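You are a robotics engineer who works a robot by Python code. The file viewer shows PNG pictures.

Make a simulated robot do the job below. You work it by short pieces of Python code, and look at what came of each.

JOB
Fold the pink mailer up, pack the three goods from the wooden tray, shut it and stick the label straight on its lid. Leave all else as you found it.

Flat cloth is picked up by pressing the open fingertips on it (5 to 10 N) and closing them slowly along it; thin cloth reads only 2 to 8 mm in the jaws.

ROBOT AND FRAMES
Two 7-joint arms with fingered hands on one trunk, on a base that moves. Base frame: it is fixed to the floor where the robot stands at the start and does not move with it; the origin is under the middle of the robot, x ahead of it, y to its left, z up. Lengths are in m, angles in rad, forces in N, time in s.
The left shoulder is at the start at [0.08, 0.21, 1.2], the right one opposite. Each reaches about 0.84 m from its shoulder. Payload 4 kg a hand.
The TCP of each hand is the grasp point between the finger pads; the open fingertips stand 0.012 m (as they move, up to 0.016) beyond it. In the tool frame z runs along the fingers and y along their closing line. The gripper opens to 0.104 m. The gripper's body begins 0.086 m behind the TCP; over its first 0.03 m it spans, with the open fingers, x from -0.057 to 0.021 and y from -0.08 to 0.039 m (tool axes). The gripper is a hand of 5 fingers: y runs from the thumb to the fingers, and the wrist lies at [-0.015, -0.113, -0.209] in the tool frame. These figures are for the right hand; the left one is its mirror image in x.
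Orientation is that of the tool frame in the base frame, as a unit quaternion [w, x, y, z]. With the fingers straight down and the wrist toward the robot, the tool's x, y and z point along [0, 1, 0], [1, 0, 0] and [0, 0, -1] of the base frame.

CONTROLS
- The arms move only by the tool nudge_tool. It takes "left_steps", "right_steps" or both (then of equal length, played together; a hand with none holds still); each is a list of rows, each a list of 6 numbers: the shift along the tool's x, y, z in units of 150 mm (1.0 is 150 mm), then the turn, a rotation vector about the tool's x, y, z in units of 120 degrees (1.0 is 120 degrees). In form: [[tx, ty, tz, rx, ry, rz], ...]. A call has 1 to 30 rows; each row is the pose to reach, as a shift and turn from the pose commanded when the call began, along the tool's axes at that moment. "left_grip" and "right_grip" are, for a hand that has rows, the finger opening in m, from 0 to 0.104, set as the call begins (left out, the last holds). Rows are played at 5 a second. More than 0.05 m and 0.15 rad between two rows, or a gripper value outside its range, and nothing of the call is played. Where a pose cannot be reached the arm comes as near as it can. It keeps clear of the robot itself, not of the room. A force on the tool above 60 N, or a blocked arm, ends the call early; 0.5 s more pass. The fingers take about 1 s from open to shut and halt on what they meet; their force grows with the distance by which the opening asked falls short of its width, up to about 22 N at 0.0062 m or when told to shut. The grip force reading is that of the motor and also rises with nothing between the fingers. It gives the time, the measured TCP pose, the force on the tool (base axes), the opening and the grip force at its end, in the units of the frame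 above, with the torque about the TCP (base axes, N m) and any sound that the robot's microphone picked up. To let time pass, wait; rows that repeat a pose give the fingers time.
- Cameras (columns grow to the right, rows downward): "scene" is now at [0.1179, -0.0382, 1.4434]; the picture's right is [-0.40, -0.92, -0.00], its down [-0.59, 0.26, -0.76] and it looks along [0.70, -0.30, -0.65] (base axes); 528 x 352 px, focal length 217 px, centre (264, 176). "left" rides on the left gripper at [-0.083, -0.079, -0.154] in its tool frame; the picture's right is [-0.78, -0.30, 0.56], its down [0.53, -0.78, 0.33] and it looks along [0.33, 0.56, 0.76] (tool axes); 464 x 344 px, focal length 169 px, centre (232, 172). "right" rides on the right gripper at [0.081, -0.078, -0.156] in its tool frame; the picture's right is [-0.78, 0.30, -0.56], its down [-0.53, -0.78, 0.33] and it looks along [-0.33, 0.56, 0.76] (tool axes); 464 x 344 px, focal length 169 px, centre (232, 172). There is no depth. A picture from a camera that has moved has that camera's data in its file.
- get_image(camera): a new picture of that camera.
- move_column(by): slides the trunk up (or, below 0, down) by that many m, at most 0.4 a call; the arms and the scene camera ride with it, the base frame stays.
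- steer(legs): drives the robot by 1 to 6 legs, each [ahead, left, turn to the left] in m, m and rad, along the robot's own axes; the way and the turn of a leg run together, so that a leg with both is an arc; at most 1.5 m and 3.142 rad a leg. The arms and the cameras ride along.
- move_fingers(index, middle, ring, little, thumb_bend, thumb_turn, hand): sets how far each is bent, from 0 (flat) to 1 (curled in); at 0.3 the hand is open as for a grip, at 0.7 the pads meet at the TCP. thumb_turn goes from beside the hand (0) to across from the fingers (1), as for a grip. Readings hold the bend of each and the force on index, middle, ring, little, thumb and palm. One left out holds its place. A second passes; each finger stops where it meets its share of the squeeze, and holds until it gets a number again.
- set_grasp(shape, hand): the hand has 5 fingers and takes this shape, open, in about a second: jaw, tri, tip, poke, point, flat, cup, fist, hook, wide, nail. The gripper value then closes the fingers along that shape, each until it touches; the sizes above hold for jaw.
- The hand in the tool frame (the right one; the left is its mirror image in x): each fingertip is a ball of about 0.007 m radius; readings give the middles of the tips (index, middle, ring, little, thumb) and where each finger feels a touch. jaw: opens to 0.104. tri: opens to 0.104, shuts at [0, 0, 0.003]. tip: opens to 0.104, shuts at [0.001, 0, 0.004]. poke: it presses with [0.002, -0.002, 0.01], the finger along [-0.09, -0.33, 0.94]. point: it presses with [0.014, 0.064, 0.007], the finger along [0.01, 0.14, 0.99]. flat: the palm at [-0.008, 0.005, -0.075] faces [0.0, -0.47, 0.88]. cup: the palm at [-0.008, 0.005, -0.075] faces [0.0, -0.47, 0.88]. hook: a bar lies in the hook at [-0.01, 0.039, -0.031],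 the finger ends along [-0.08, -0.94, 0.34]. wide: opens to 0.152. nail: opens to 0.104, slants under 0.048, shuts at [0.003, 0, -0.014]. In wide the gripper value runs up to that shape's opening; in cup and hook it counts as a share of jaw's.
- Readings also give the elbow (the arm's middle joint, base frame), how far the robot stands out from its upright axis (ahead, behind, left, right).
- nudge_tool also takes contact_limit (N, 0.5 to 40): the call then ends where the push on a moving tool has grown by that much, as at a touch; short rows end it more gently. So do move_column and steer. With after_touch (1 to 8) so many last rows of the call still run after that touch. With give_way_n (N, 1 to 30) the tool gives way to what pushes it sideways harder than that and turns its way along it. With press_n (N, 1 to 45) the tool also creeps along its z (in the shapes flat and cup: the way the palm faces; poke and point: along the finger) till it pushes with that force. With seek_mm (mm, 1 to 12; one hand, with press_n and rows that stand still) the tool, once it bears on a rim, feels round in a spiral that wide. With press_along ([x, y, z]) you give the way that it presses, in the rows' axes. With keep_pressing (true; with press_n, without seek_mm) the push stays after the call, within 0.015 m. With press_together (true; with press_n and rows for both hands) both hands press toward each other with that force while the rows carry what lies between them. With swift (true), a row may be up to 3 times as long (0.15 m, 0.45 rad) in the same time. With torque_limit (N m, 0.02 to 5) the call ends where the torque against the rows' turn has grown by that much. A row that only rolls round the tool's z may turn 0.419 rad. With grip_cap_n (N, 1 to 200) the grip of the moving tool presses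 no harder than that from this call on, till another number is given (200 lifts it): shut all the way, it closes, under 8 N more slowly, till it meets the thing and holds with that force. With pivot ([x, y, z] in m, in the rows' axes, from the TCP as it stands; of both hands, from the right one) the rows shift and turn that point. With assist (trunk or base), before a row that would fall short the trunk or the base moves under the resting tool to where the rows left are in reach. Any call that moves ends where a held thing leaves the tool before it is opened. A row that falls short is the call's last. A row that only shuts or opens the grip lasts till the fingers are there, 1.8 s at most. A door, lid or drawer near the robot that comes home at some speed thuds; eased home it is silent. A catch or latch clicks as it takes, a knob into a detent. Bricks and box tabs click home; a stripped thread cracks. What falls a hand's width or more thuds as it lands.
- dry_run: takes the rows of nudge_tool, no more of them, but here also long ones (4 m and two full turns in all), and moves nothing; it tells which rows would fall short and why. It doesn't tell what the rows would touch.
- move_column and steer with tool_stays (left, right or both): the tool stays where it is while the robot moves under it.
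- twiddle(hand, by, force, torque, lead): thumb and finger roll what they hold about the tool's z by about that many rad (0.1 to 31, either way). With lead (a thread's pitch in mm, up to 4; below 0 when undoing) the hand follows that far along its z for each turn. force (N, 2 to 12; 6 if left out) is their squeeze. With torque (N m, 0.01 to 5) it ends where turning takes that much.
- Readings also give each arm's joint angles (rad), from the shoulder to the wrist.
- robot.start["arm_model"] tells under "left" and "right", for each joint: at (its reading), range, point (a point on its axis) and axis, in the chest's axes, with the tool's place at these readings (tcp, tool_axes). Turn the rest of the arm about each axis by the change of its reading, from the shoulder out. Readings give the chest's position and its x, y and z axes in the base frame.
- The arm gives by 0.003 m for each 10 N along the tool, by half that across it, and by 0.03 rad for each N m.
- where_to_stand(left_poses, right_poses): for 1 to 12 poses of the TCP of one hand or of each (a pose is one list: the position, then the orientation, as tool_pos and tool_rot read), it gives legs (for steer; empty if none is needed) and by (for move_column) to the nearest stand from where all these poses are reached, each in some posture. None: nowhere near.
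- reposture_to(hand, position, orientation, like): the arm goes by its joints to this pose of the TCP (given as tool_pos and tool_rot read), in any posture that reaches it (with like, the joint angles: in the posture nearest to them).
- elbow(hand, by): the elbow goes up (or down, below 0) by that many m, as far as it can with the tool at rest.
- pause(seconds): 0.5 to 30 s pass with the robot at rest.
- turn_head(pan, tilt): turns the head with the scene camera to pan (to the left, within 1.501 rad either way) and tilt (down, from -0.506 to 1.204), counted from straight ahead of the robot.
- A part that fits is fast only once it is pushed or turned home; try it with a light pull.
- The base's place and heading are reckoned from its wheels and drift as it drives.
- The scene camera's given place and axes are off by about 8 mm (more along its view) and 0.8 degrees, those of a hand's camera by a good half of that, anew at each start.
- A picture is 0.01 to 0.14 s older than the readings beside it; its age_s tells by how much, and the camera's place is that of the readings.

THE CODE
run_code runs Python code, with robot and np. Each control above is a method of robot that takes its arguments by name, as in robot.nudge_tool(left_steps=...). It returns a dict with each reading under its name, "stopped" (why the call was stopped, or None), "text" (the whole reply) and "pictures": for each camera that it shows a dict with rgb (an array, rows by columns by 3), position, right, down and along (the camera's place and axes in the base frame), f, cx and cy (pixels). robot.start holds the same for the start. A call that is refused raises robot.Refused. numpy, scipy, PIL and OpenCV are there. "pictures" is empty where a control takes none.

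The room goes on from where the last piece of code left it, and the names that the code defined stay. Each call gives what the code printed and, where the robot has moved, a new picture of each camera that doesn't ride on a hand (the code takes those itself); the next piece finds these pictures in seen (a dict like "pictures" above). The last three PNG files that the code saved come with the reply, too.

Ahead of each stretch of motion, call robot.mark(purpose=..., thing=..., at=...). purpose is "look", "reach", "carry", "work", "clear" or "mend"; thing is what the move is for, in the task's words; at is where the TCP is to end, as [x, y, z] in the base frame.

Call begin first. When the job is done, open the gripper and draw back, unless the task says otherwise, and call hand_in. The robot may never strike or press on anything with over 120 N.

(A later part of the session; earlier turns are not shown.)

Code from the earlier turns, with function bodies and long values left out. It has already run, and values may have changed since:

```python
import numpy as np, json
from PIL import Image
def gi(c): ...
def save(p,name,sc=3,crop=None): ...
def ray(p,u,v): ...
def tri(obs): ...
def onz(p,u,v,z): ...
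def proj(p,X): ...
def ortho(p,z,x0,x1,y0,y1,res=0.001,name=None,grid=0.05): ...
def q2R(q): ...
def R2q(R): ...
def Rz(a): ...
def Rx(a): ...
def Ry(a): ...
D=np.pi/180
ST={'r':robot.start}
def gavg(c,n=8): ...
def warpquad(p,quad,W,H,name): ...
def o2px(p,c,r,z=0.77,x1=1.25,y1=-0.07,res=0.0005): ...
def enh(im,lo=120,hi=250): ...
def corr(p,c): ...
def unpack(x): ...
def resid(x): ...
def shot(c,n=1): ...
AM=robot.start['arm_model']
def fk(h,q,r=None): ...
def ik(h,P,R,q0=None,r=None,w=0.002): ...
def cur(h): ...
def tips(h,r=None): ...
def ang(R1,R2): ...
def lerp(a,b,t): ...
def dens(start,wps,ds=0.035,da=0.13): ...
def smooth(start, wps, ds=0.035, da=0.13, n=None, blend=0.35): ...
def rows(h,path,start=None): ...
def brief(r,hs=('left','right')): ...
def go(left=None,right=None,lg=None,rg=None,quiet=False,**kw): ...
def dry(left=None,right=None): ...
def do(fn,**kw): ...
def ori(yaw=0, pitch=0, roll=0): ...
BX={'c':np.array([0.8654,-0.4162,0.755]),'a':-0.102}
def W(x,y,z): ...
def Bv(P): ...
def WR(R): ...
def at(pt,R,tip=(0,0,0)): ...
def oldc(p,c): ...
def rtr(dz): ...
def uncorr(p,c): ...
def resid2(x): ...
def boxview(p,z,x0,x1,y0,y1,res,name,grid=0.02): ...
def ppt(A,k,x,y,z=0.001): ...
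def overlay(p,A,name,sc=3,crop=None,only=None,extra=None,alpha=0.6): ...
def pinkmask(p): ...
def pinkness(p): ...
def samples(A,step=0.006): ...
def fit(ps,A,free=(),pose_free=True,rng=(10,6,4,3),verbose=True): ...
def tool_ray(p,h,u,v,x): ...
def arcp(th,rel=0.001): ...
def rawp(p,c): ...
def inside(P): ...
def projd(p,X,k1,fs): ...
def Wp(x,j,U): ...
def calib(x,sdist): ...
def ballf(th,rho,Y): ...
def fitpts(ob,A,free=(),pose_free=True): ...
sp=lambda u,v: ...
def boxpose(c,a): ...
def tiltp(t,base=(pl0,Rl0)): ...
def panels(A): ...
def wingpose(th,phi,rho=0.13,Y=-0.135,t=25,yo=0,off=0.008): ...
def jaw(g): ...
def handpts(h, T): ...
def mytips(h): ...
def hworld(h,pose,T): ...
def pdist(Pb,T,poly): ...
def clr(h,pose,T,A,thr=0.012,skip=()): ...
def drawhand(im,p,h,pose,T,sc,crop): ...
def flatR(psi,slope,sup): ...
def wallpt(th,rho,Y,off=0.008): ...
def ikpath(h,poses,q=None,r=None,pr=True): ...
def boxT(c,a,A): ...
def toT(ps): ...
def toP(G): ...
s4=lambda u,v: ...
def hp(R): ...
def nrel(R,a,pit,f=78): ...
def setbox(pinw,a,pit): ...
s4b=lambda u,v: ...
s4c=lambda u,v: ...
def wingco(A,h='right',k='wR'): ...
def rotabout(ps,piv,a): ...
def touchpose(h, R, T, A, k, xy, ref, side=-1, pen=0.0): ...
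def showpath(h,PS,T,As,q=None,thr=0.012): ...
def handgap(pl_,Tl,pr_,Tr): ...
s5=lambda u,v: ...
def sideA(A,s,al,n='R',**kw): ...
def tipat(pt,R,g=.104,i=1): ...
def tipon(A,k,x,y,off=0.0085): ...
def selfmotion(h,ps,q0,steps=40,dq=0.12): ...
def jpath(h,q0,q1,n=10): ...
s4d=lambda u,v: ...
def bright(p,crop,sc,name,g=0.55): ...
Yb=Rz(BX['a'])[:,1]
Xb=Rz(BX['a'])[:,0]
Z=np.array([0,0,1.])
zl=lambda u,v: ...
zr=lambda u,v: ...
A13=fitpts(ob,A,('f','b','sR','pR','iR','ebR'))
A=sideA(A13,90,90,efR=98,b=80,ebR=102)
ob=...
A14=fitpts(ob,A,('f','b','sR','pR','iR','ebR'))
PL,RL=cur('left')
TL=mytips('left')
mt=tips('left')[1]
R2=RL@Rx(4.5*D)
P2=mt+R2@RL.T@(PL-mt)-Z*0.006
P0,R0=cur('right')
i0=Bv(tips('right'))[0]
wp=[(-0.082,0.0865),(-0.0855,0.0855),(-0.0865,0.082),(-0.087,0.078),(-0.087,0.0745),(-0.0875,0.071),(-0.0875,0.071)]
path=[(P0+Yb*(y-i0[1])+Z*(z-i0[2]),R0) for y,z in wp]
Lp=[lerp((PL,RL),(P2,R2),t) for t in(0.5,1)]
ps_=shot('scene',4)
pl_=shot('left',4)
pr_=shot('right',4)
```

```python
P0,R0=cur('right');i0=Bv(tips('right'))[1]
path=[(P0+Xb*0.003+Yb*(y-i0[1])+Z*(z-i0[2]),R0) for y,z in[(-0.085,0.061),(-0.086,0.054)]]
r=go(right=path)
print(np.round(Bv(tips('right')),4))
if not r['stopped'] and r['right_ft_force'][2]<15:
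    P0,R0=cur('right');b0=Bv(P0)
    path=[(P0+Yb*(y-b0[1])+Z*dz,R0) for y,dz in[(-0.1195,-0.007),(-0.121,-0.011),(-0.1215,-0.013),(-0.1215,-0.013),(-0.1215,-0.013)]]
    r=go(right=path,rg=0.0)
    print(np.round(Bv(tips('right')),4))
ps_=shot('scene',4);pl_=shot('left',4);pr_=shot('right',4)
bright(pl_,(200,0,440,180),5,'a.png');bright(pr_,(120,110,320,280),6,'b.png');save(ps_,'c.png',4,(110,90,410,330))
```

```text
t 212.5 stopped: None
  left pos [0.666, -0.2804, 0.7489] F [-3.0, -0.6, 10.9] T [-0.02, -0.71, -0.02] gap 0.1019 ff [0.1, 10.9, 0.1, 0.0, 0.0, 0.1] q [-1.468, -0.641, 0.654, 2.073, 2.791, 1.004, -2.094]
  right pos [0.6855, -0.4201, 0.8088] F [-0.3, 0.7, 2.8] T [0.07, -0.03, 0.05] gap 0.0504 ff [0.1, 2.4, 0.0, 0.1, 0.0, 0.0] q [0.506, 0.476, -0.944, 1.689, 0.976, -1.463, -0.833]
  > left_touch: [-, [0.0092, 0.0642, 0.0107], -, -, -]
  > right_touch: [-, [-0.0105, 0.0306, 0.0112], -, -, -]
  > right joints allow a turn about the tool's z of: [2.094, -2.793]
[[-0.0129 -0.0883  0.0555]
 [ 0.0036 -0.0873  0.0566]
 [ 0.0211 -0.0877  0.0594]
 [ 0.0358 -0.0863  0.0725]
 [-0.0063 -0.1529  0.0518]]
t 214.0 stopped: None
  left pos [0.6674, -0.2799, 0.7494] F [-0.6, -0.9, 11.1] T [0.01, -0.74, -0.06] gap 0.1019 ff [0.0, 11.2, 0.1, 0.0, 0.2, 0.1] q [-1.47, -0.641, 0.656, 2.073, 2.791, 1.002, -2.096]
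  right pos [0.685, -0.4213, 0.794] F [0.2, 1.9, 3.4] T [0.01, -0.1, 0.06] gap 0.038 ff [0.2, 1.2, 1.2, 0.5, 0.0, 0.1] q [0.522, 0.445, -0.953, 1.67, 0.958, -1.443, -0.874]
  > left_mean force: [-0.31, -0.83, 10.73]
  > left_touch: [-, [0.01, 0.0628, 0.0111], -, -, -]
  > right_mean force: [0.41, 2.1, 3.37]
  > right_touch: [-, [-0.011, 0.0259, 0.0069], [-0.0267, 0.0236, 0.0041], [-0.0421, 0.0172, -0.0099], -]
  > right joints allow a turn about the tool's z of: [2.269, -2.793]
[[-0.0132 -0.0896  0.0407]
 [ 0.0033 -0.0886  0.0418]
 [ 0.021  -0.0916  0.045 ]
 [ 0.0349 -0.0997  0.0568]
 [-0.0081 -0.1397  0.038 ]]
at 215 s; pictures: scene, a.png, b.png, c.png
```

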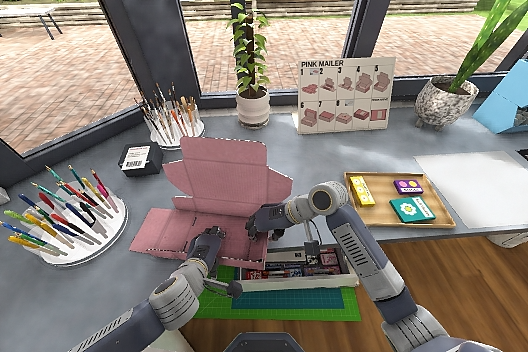

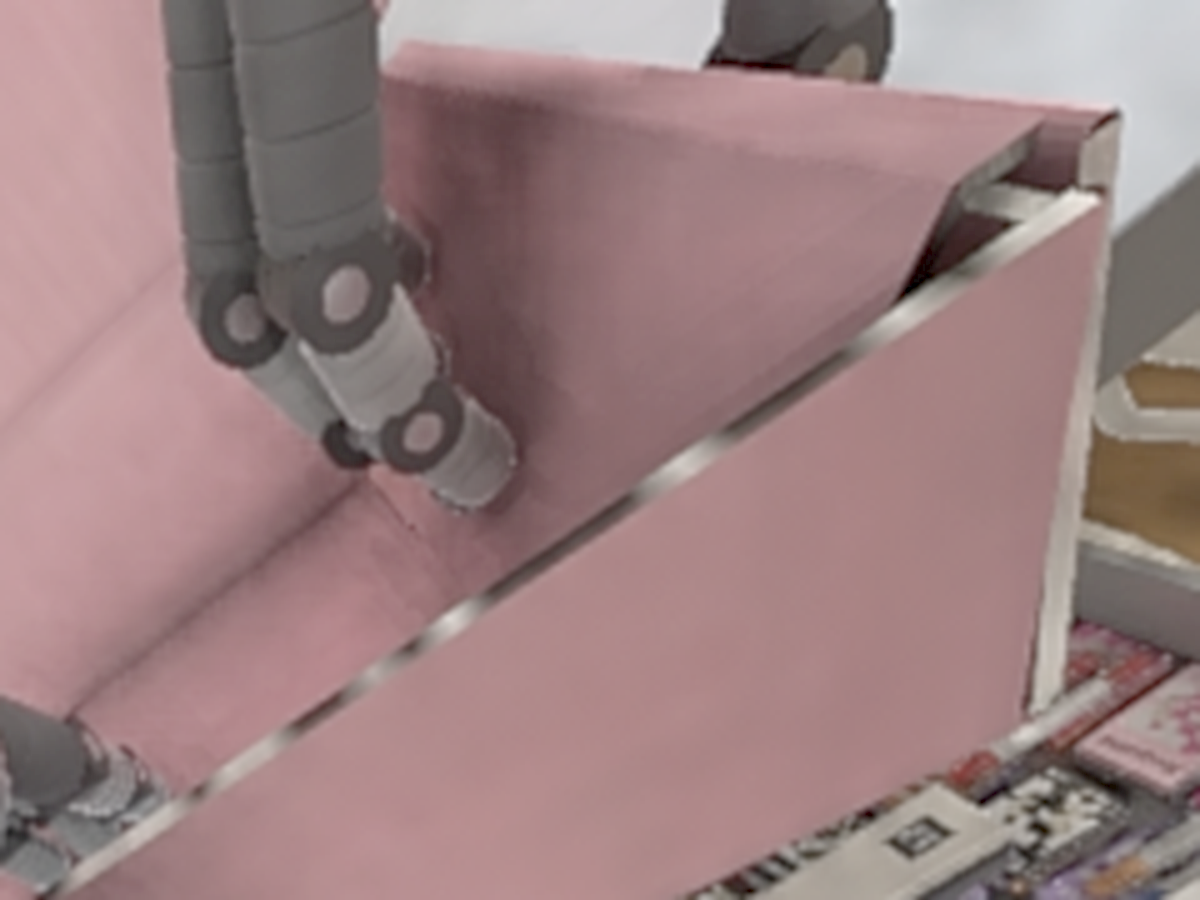

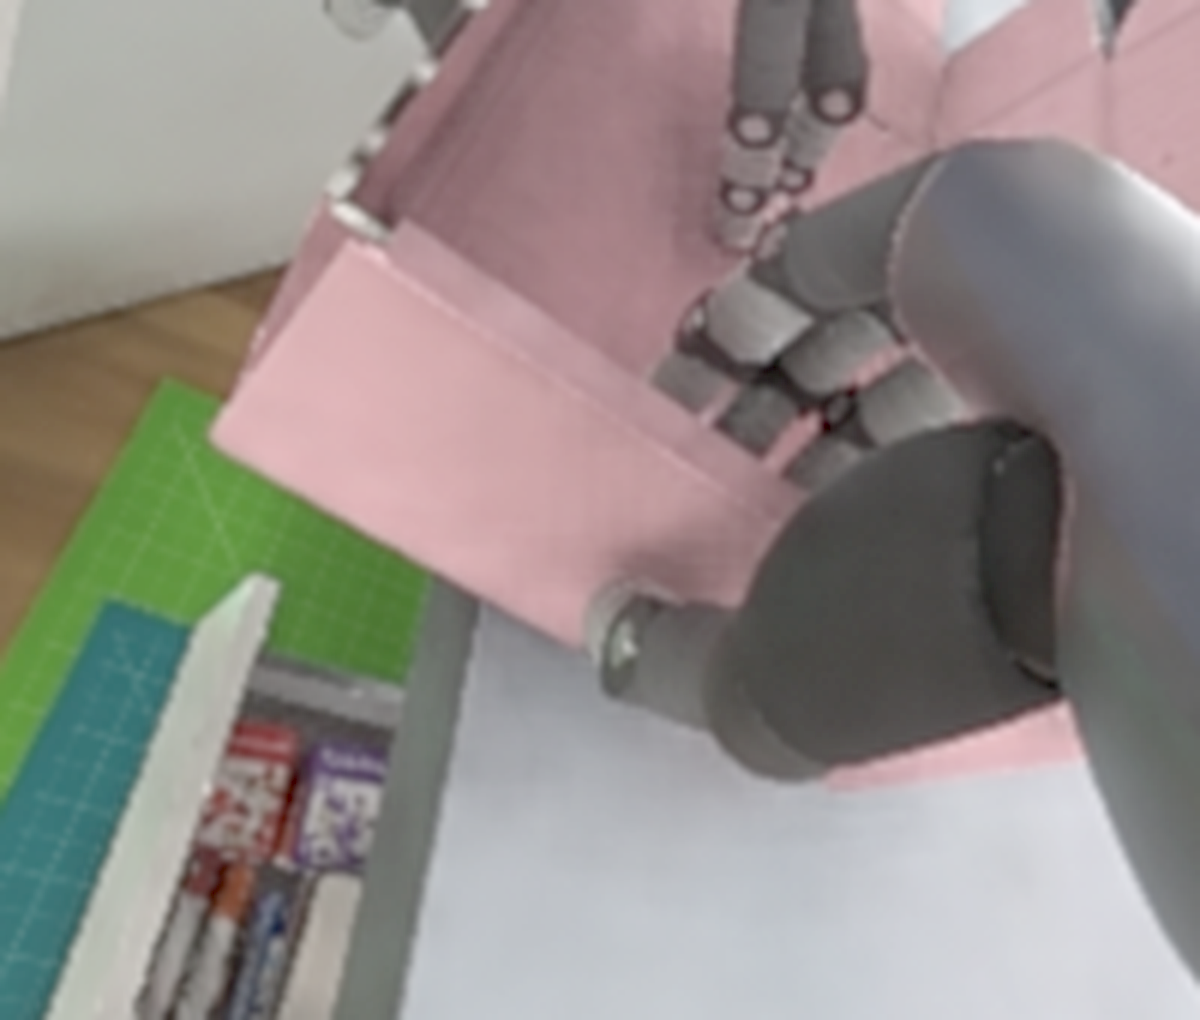

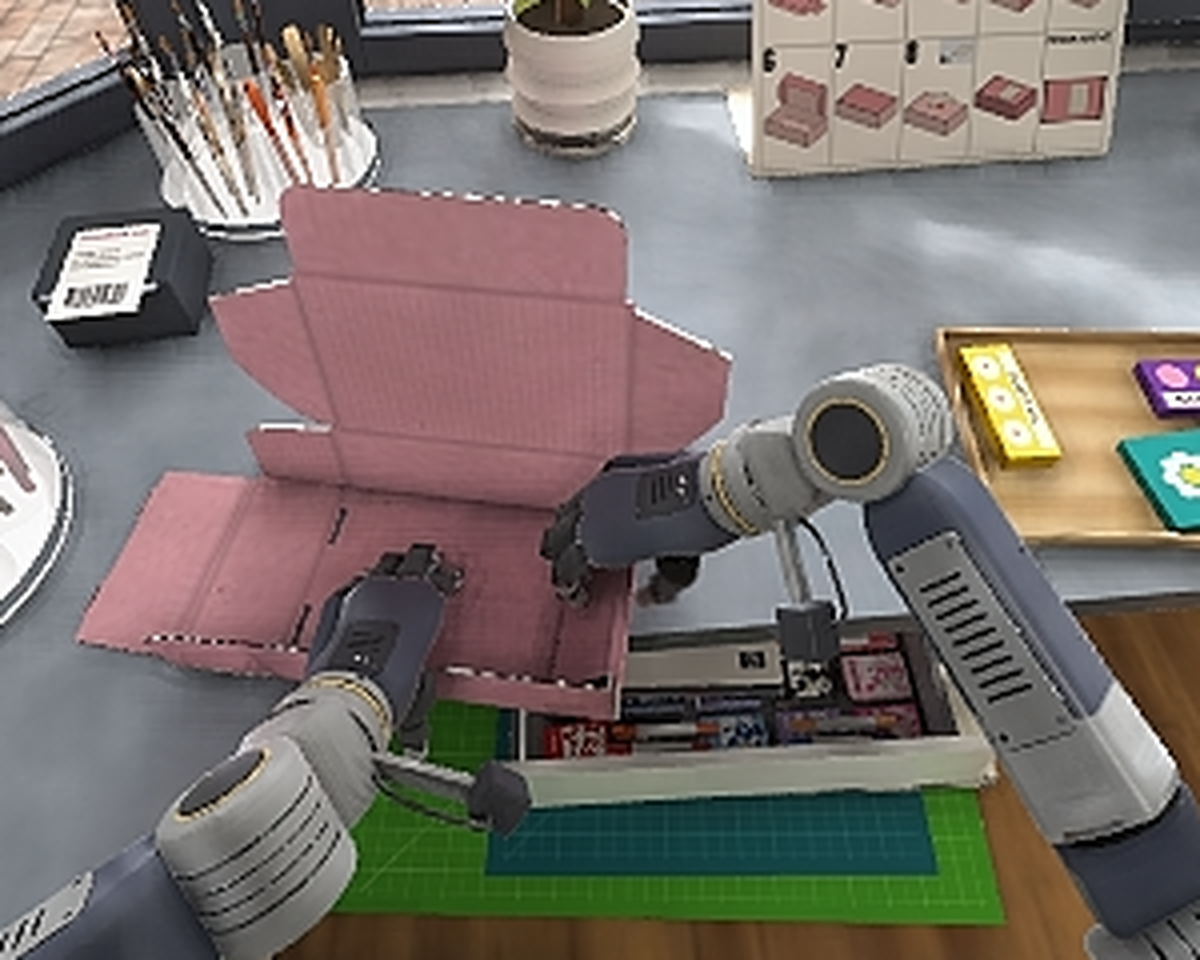

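```python
r=robot.get_image(camera='left');ST['r']=r if 'right_tool_pos' in r else ST['r'];brief(ST['r']);print(np.round(Bv(tips('right')),4));print(ST['r']['right_bend'],ST['r']['right_finger_force'])
bright(r['pictures']['left'],(200,0,440,180),5,'a.png')
```

```text
t 214.0 stopped: None
  left pos [0.6674, -0.2799, 0.7494] F [-0.6, -0.9, 11.1] T [0.01, -0.74, -0.06] gap 0.1019 ff [0.0, 11.2, 0.1, 0.0, 0.2, 0.1] q [-1.47, -0.641, 0.656, 2.073, 2.791, 1.002, -2.096]
  right pos [0.685, -0.4213, 0.794] F [0.2, 1.9, 3.4] T [0.01, -0.1, 0.06] gap 0.038 ff [0.2, 1.2, 1.2, 0.5, 0.0, 0.1] q [0.522, 0.445, -0.953, 1.67, 0.958, -1.443, -0.874]
  > left_mean force: [-0.31, -0.83, 10.73]
  > left_touch: [-, [0.01, 0.0628, 0.0111], -, -, -]
  > right_mean force: [0.41, 2.1, 3.37]
  > right_touch: [-, [-0.011, 0.0259, 0.0069], [-0.0267, 0.0236, 0.0041], [-0.0421, 0.0172, -0.0099], -]
  > right joints allow a turn about the tool's z of: [2.269, -2.793]
[[-0.0132 -0.0896  0.0407]
 [ 0.0033 -0.0886  0.0418]
 [ 0.021  -0.0916  0.045 ]
 [ 0.0349 -0.0997  0.0568]
 [-0.0081 -0.1397  0.038 ]]
[0.51, 0.51, 0.54, 0.61, 0.6, 1.0] 0.1
at 215 s; pictures: a.png
```

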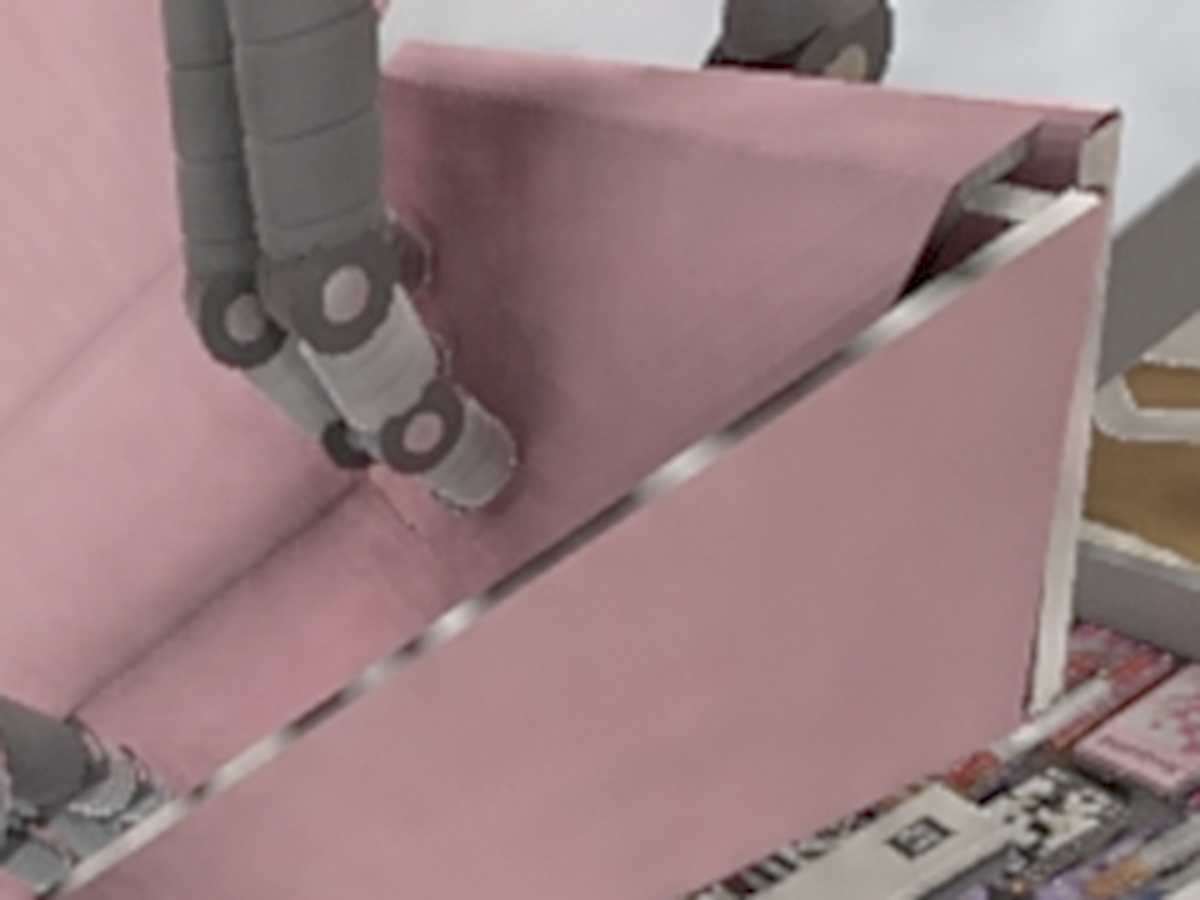

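```python
r=do('pause',seconds=0.5);print(np.round(Bv(tips('right')),4));print(r['right_bend'],r['right_finger_force'])
```

```text
t 215.3 stopped: None
  left pos [0.668, -0.2803, 0.7503] F [1.5, 1.2, 11.6] T [-0.02, -0.69, 0.06] gap 0.0956 ff [0.0, 10.9, 0.1, 0.0, 0.0, 0.0] q [-1.468, -0.641, 0.658, 2.073, 2.789, 1.004, -2.094]
  right pos [0.684, -0.4244, 0.7924] F [-1.1, -4.2, -0.5] T [0.04, -0.03, -0.04] gap 0.0281 ff [5.2, 1.9, 0.0, 0.0, 11.0, 0.0] q [0.525, 0.442, -0.955, 1.665, 0.955, -1.447, -0.878]
  > left_mean force: [0.84, -0.04, 11.07]
  > left_touch: [-, [0.0105, 0.0622, 0.0111], -, -, -]
  > right_mean force: [0.21, -0.72, 1.25]
  > right_touch: [[0.0055, 0.02, 0.0042], [-0.0122, 0.0197, 0.0032], -, -, [0.0003, -0.0007, 0.001]]
[[-0.0133 -0.0996  0.0408]
 [ 0.0036 -0.0993  0.0402]
 [ 0.0206 -0.0986  0.0437]
 [ 0.035  -0.0983  0.0552]
 [-0.0075 -0.1298  0.0402]]
[0.57, 0.56, 0.57, 0.56, 0.65, 1.0] 21.7
at 215 s; pictures: scene
```

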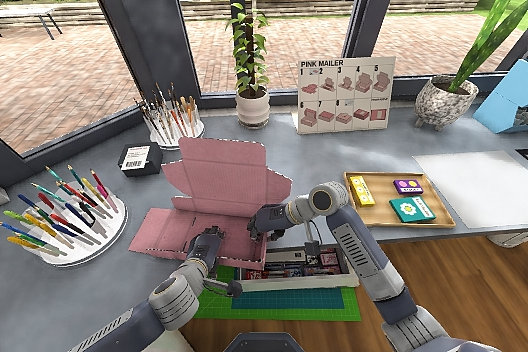

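```python
r=do('pause',seconds=0.7);print(np.round(Bv(tips('right')),4));print(r['right_bend'],r['right_finger_force'])
ps_=shot('scene',4);pl_=shot('left',4);pr_=shot('right',4)
bright(pl_,(200,0,440,180),5,'a.png');bright(pr_,(120,110,320,280),6,'b.png');save(ps_,'c.png',8,(190,170,310,280))
```

```text
t 216.4 stopped: None
  left pos [0.6677, -0.2798, 0.7497] F [1.5, 0.8, 11.5] T [-0.01, -0.8, 0.07] gap 0.1021 ff [0.2, 12.2, 0.0, 0.1, 0.3, 0.0] q [-1.466, -0.641, 0.656, 2.073, 2.786, 1.005, -2.093]
  right pos [0.686, -0.4237, 0.7925] F [-3.4, -4.7, 1.1] T [0.02, 0.01, 0.04] gap 0.0247 ff [6.1, 3.5, 1.8, 0.0, 16.9, 0.0] q [0.522, 0.447, -0.953, 1.663, 0.955, -1.45, -0.873]
  > left_mean force: [1.19, 1.03, 11.8]
  > left_touch: [-, [0.0094, 0.0619, 0.012], -, -, [-0.0098, -0.0184, -0.0712]]
  > right_mean force: [-2.08, -4.24, -0.3]
  > right_touch: [[0.0054, 0.0195, 0.0045], [-0.0113, 0.0197, 0.0042], [-0.0276, 0.0184, 0.0021], -, [0.0002, -0.0016, 0.0008]]
[[-0.0116 -0.0989  0.0401]
 [ 0.0047 -0.1     0.04  ]
 [ 0.0222 -0.0997  0.0424]
 [ 0.0366 -0.1     0.0547]
 [-0.0066 -0.1295  0.04  ]]
[0.58, 0.57, 0.58, 0.59, 0.65, 1.0] 22.5
at 216 s; pictures: scene, a.png, b.png, c.png
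```

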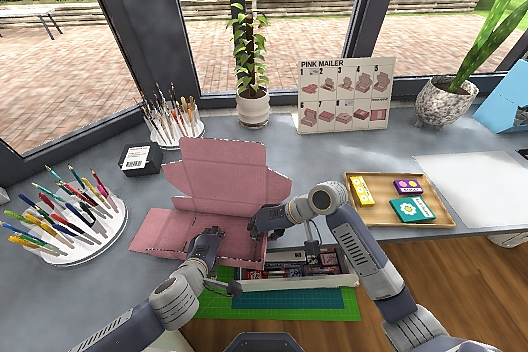

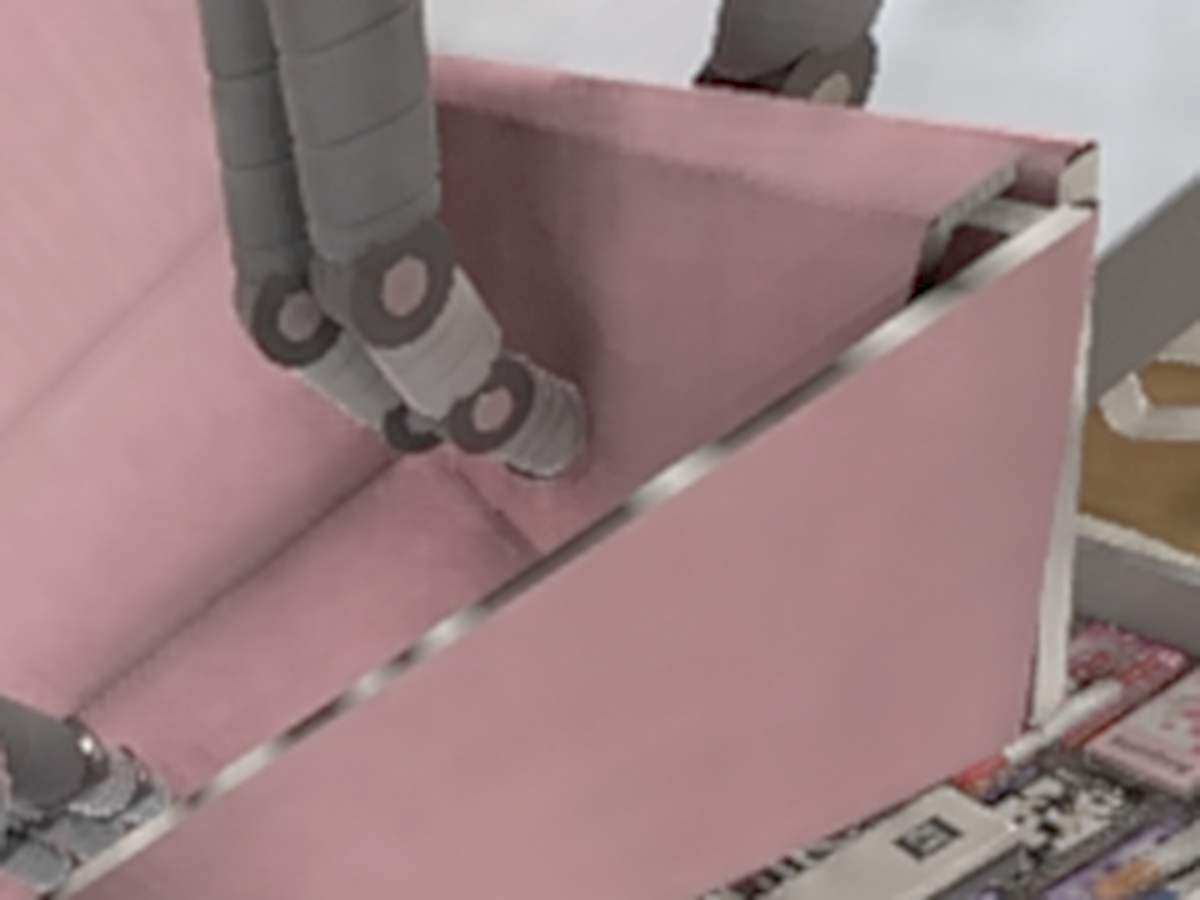

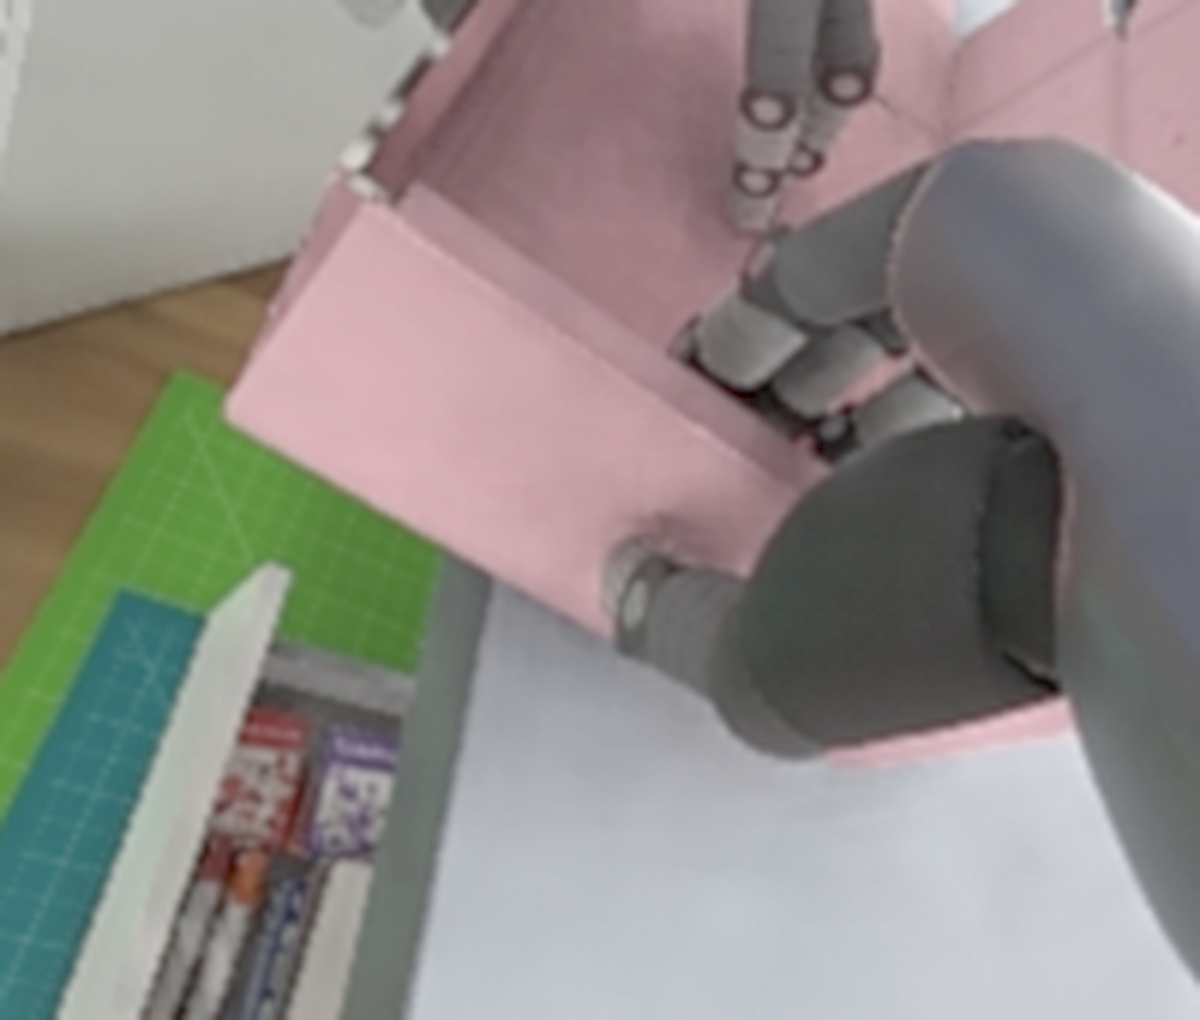

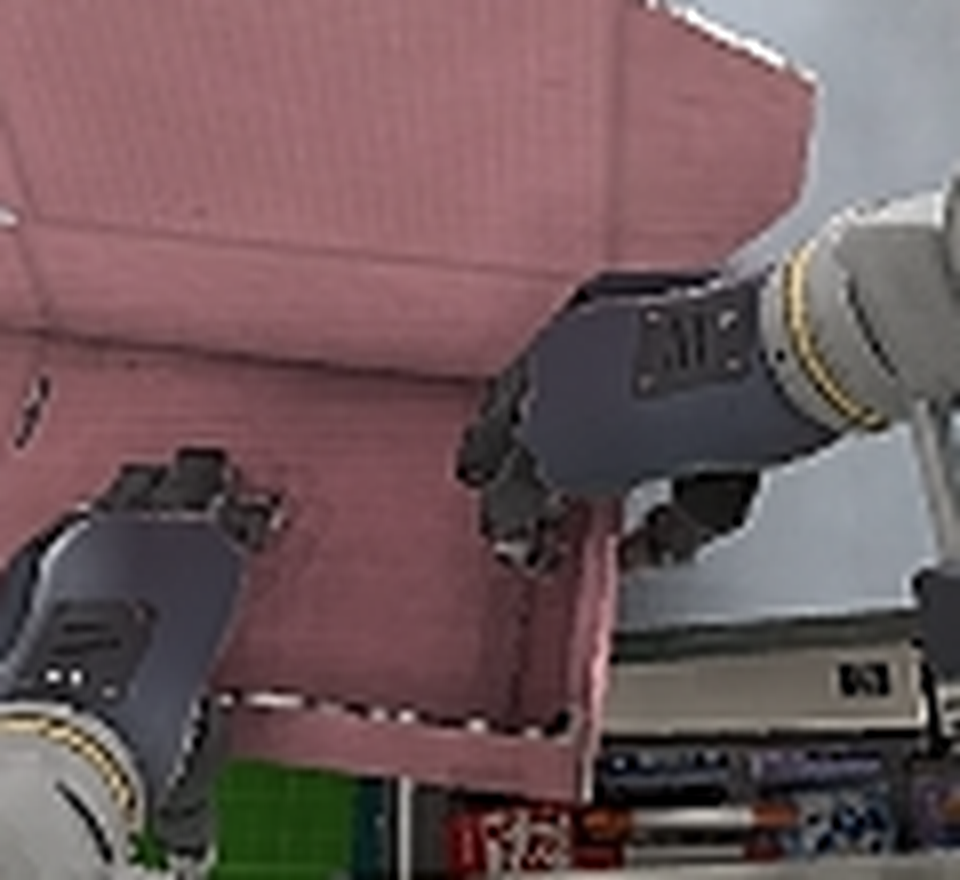

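```python
P0,R0=cur('right');PL,RL=cur('left')
path=[(P0+Yb*dy+Z*dz-Xb*0.001,R0) for dy,dz in[(-0.003,0.001),(-0.006,0.002),(-0.008,0.002),(-0.008,0.002),(-0.008,0.002)]]
robot.mark(purpose='work',thing='right inner wall of the pink mailer',at=[float(v) for v in path[-1][0]])
r=go(left=[(PL-Z*0.003,RL)],right=path)
print(np.round(Bv(tips('right')),4));print(r['right_bend'],r['right_finger_force'])
ps_=shot('scene',4);pl_=shot('left',4);pr_=shot('right',4)
bright(pl_,(200,0,440,180),5,'a.png');bright(pr_,(120,110,320,280),6,'b.png');save(ps_,'c.png',8,(190,170,310,280))
```

```text
t 217.8 stopped: None
  left pos [0.6684, -0.2792, 0.7491] F [-0.1, 0.7, 16.3] T [0.01, -1.04, 0.05] gap 0.1021 ff [0.0, 15.6, 0.1, 0.1, 0.2, 0.1] q [-1.461, -0.644, 0.646, 2.072, 2.772, 0.993, -2.082]
  right pos [0.6837, -0.4269, 0.7928] F [-0.1, 3.8, -4.2] T [0.01, 0.0, 0.07] gap 0.0219 ff [8.6, 5.1, 2.3, 0.1, 12.4, 0.1] q [0.541, 0.438, -0.951, 1.67, 0.962, -1.459, -0.89]
  > left_mean force: [-0.11, 0.18, 15.05]
  > left_touch: [-, [0.0085, 0.0626, 0.0108], -, -, -]
  > right_mean force: [0.72, 4.17, -4.32]
  > right_touch: [[0.0061, 0.0196, 0.0037], [-0.0105, 0.0185, 0.0039], [-0.0275, 0.0192, -0.0003], -, [0.0001, 0.0015, 0.001]]
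  > left joints allow a turn about the tool's z of: [0.0, -5.585]
  > right joints allow a turn about the tool's z of: [2.269, -2.793]
[[-0.0137 -0.1026  0.0393]
 [ 0.0031 -0.1036  0.0404]
 [ 0.0202 -0.1031  0.0437]
 [ 0.036  -0.1053  0.0554]
 [-0.0071 -0.1309  0.0406]]
[0.57, 0.57, 0.58, 0.6, 0.74, 1.0] 22.8
at 218 s; pictures: scene, a.png, b.png, c.png
```

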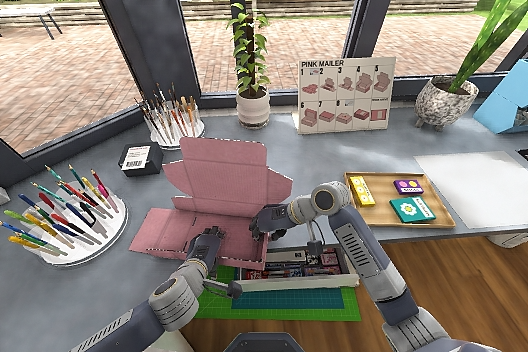

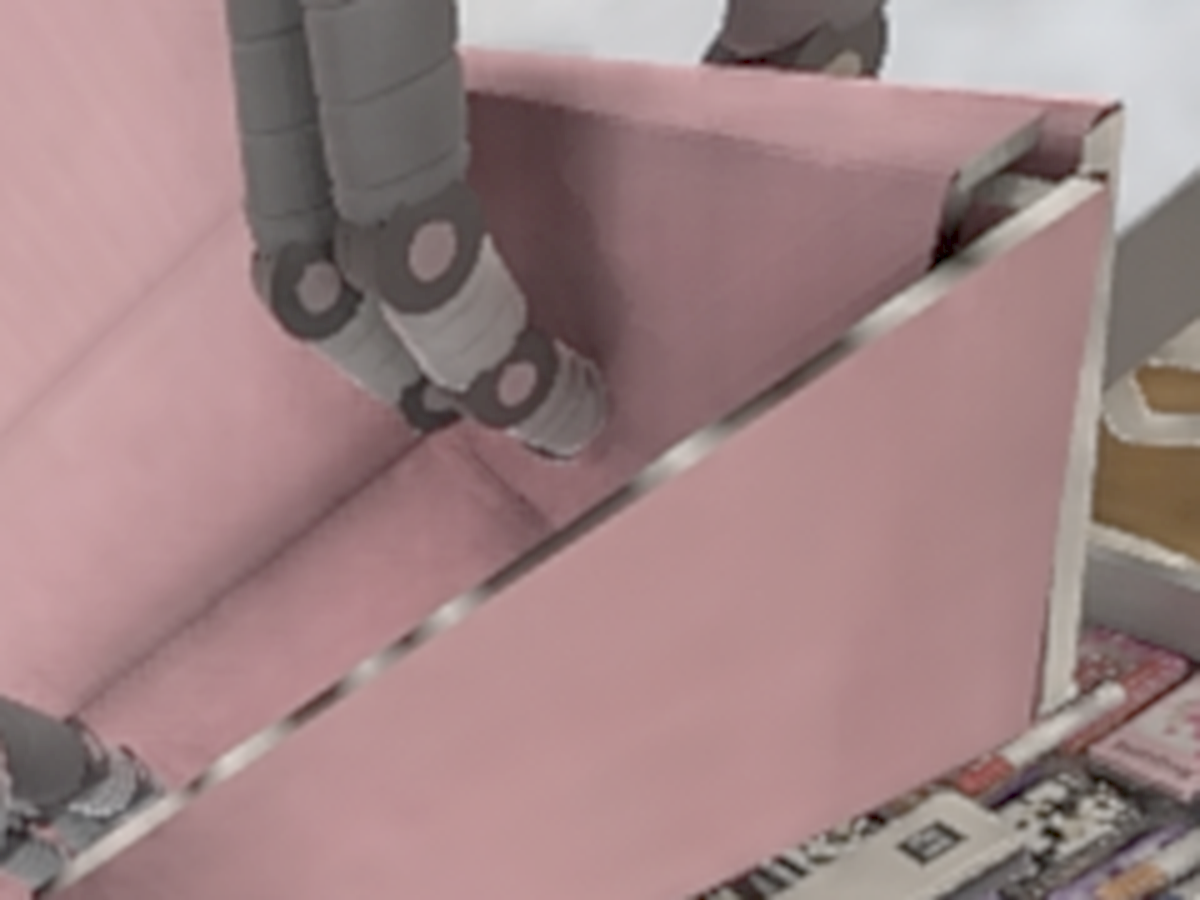

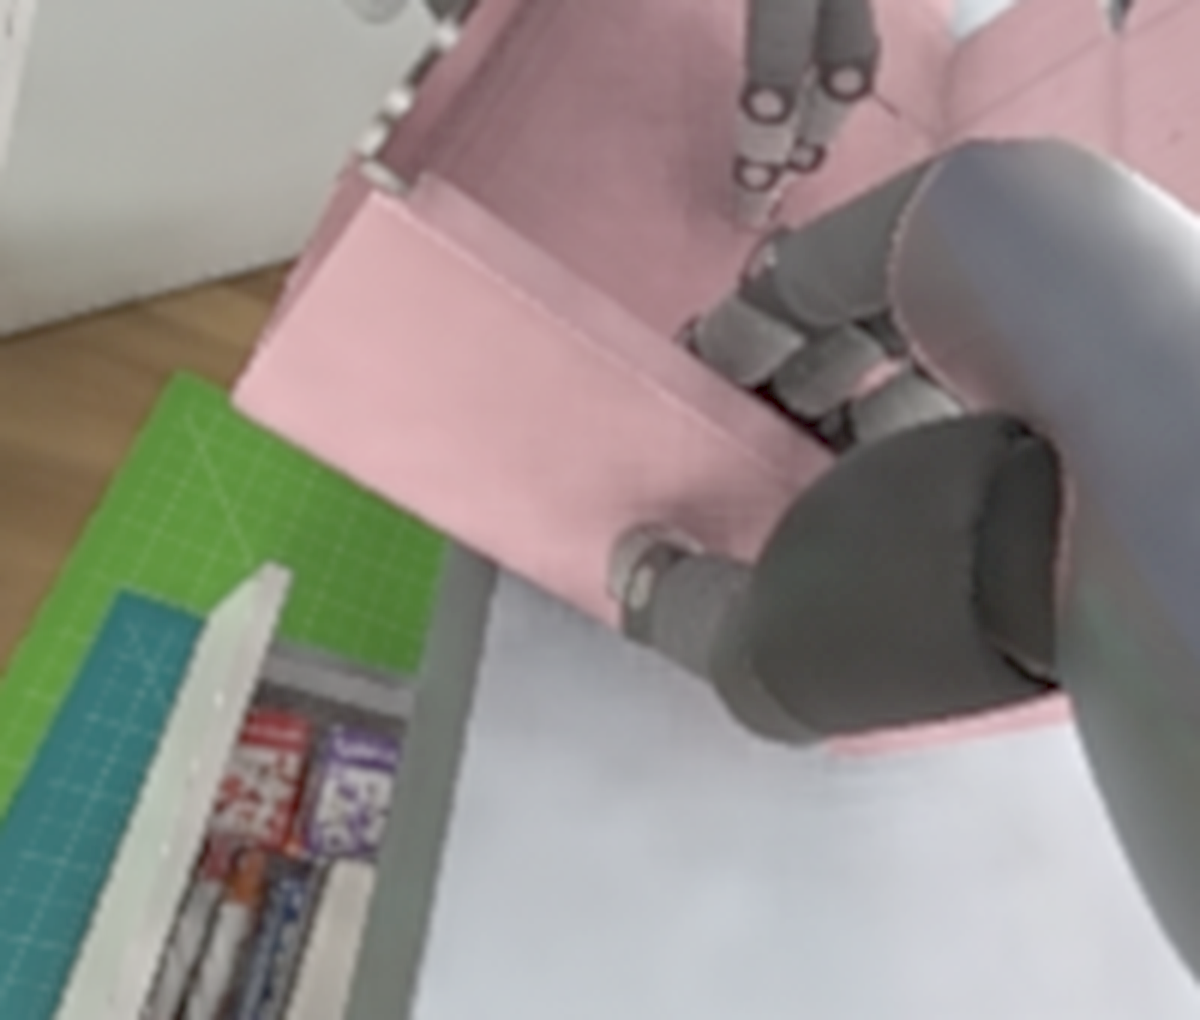

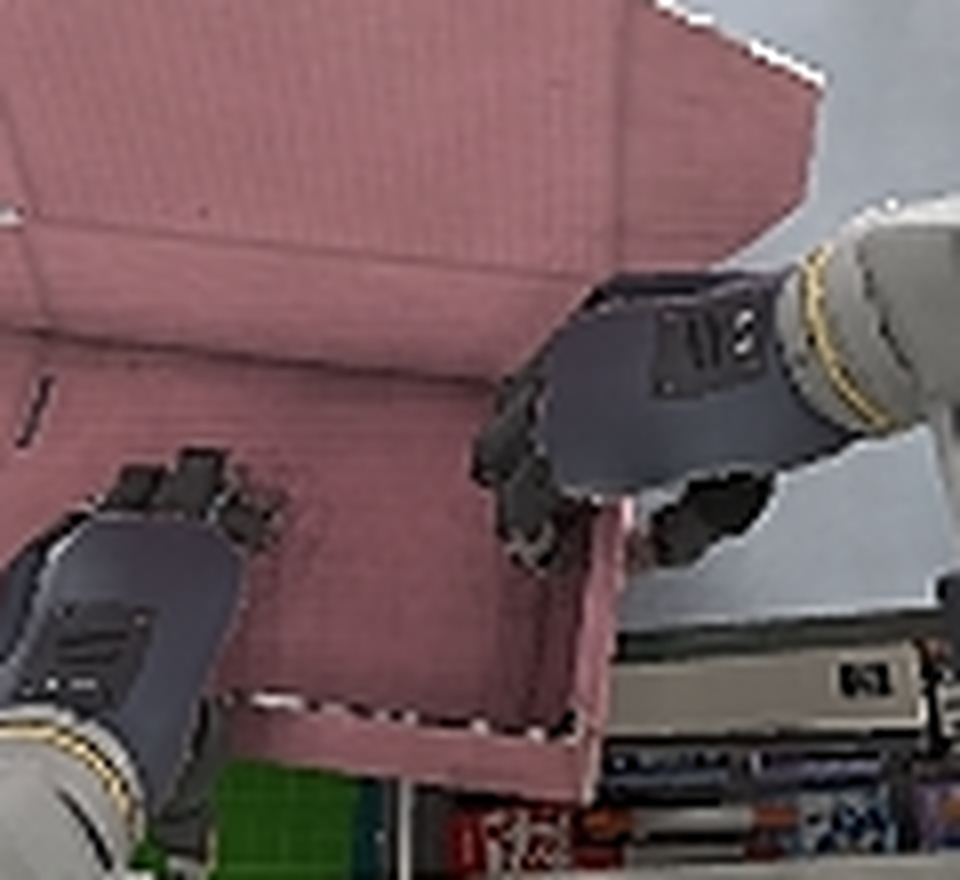

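```python
A=sideA(A14,90,175,efR=90,b=85,f=86,ebR=90)
ob=[(pl_,'f',(-0.155,-0.122),zl(1103,183)),(pl_,'f',(-0.079,-0.122),zl(1035,720)),(pl_,'sR',(-0.081,-0.2005),zl(1110,112)),
(pr_,'sR',(-0.081,-0.124),zr(233,400)),(pr_,'sR',(-0.081,-0.2005),zr(372,190)),(pr_,'f',(-0.155,-0.122),zr(360,152)),
(ps_,'f',(-0.155,-0.122),np.array([190+575/8,170+738/8])),(ps_,'f',(-0.079,-0.122),np.array([190+582/8,170+798/8])),(ps_,'base',(0.042,0.118),np.array([190+35/8,170+410/8]))]
bx0=dict(BX);A15=fitpts(ob,A,('f','sR'))
print('foot',[np.round(Bv(onz(pl_,*zl(*p),0.7515+0.003)),4) for p in[(470,445),(510,487),(550,525)]])
print('strip L',[np.round(Bv(onz(pl_,*zl(*p),0.7515+0.079)),4) for p in[(1120,105),(1090,118),(1042,115),(955,172),(470,47),(470,95)]])
print('strip R',[np.round(Bv(onz(pr_,*zr(*p),0.7515+0.079)),4) for p in[(372,190),(408,203),(425,172),(830,452)]])
print('foot S',[np.round(Bv(onz(ps_,190+u/8,170+v/8,0.7515+0.003)),4) for u,v in[(530,715),(543,600),(35,410)]])
print(np.round(Bv(pl_['position']),3),np.round(Bv(pr_['position']),3),np.round(Bv(ps_['position']),3));print(np.round(Bv(tips('right')),4))
im=overlay(pl_,A15,None,5,(200,0,440,180),extra=[W(0.03,-0.118,0.003),W(0.055,-0.118,0.003)]);Image.fromarray(((im/255.)**0.6*255).astype(np.uint8)).save('a.png')
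overlay(pr_,A15,'c.png',6,(120,110,320,280))
```

```text
fitpts [ 0.7168 -0.3049  0.7515] -12.49 {'f': 85.1, 'sR': 88.7} [-0.7 -0.7 -3.1  2.4 -0.4  1.4 -3.1  2.4 -3.   3.3 -4.   3.9 -0.1  1.
 -0.3  0.8  0.5 -0. ]
foot [array([ 0.0611, -0.0995,  0.003 ]), array([ 0.035 , -0.0992,  0.003 ]), array([ 0.0141, -0.0995,  0.003 ])]
strip L [array([-0.0825, -0.1253,  0.079 ]), array([-0.0817, -0.1241,  0.079 ]), array([-0.0778, -0.1239,  0.079 ]), array([-0.0772, -0.1184,  0.079 ]), array([ 0.0406, -0.1236,  0.079 ]), array([ 0.021 , -0.1157,  0.079 ])]
strip R [array([-0.0806, -0.1224,  0.079 ]), array([-0.0759, -0.1206,  0.079 ]), array([-0.0763, -0.114 ,  0.079 ]), array([ 0.0022, -0.1116,  0.079 ])]
foot S [array([-0.0517, -0.0999,  0.003 ]), array([-0.009 , -0.0976,  0.003 ]), array([0.0407, 0.1187, 0.003 ])]
[-0.156 -0.067  0.132] [-0.079 -0.216  0.189] [-0.273 -0.158  0.627]
[[-0.0131 -0.1021  0.0393]
 [ 0.0037 -0.1029  0.0404]
 [ 0.0208 -0.1023  0.0437]
 [ 0.0366 -0.1043  0.0554]
 [-0.0062 -0.1303  0.0406]]
at 218 s; pictures: a.png, c.png
```

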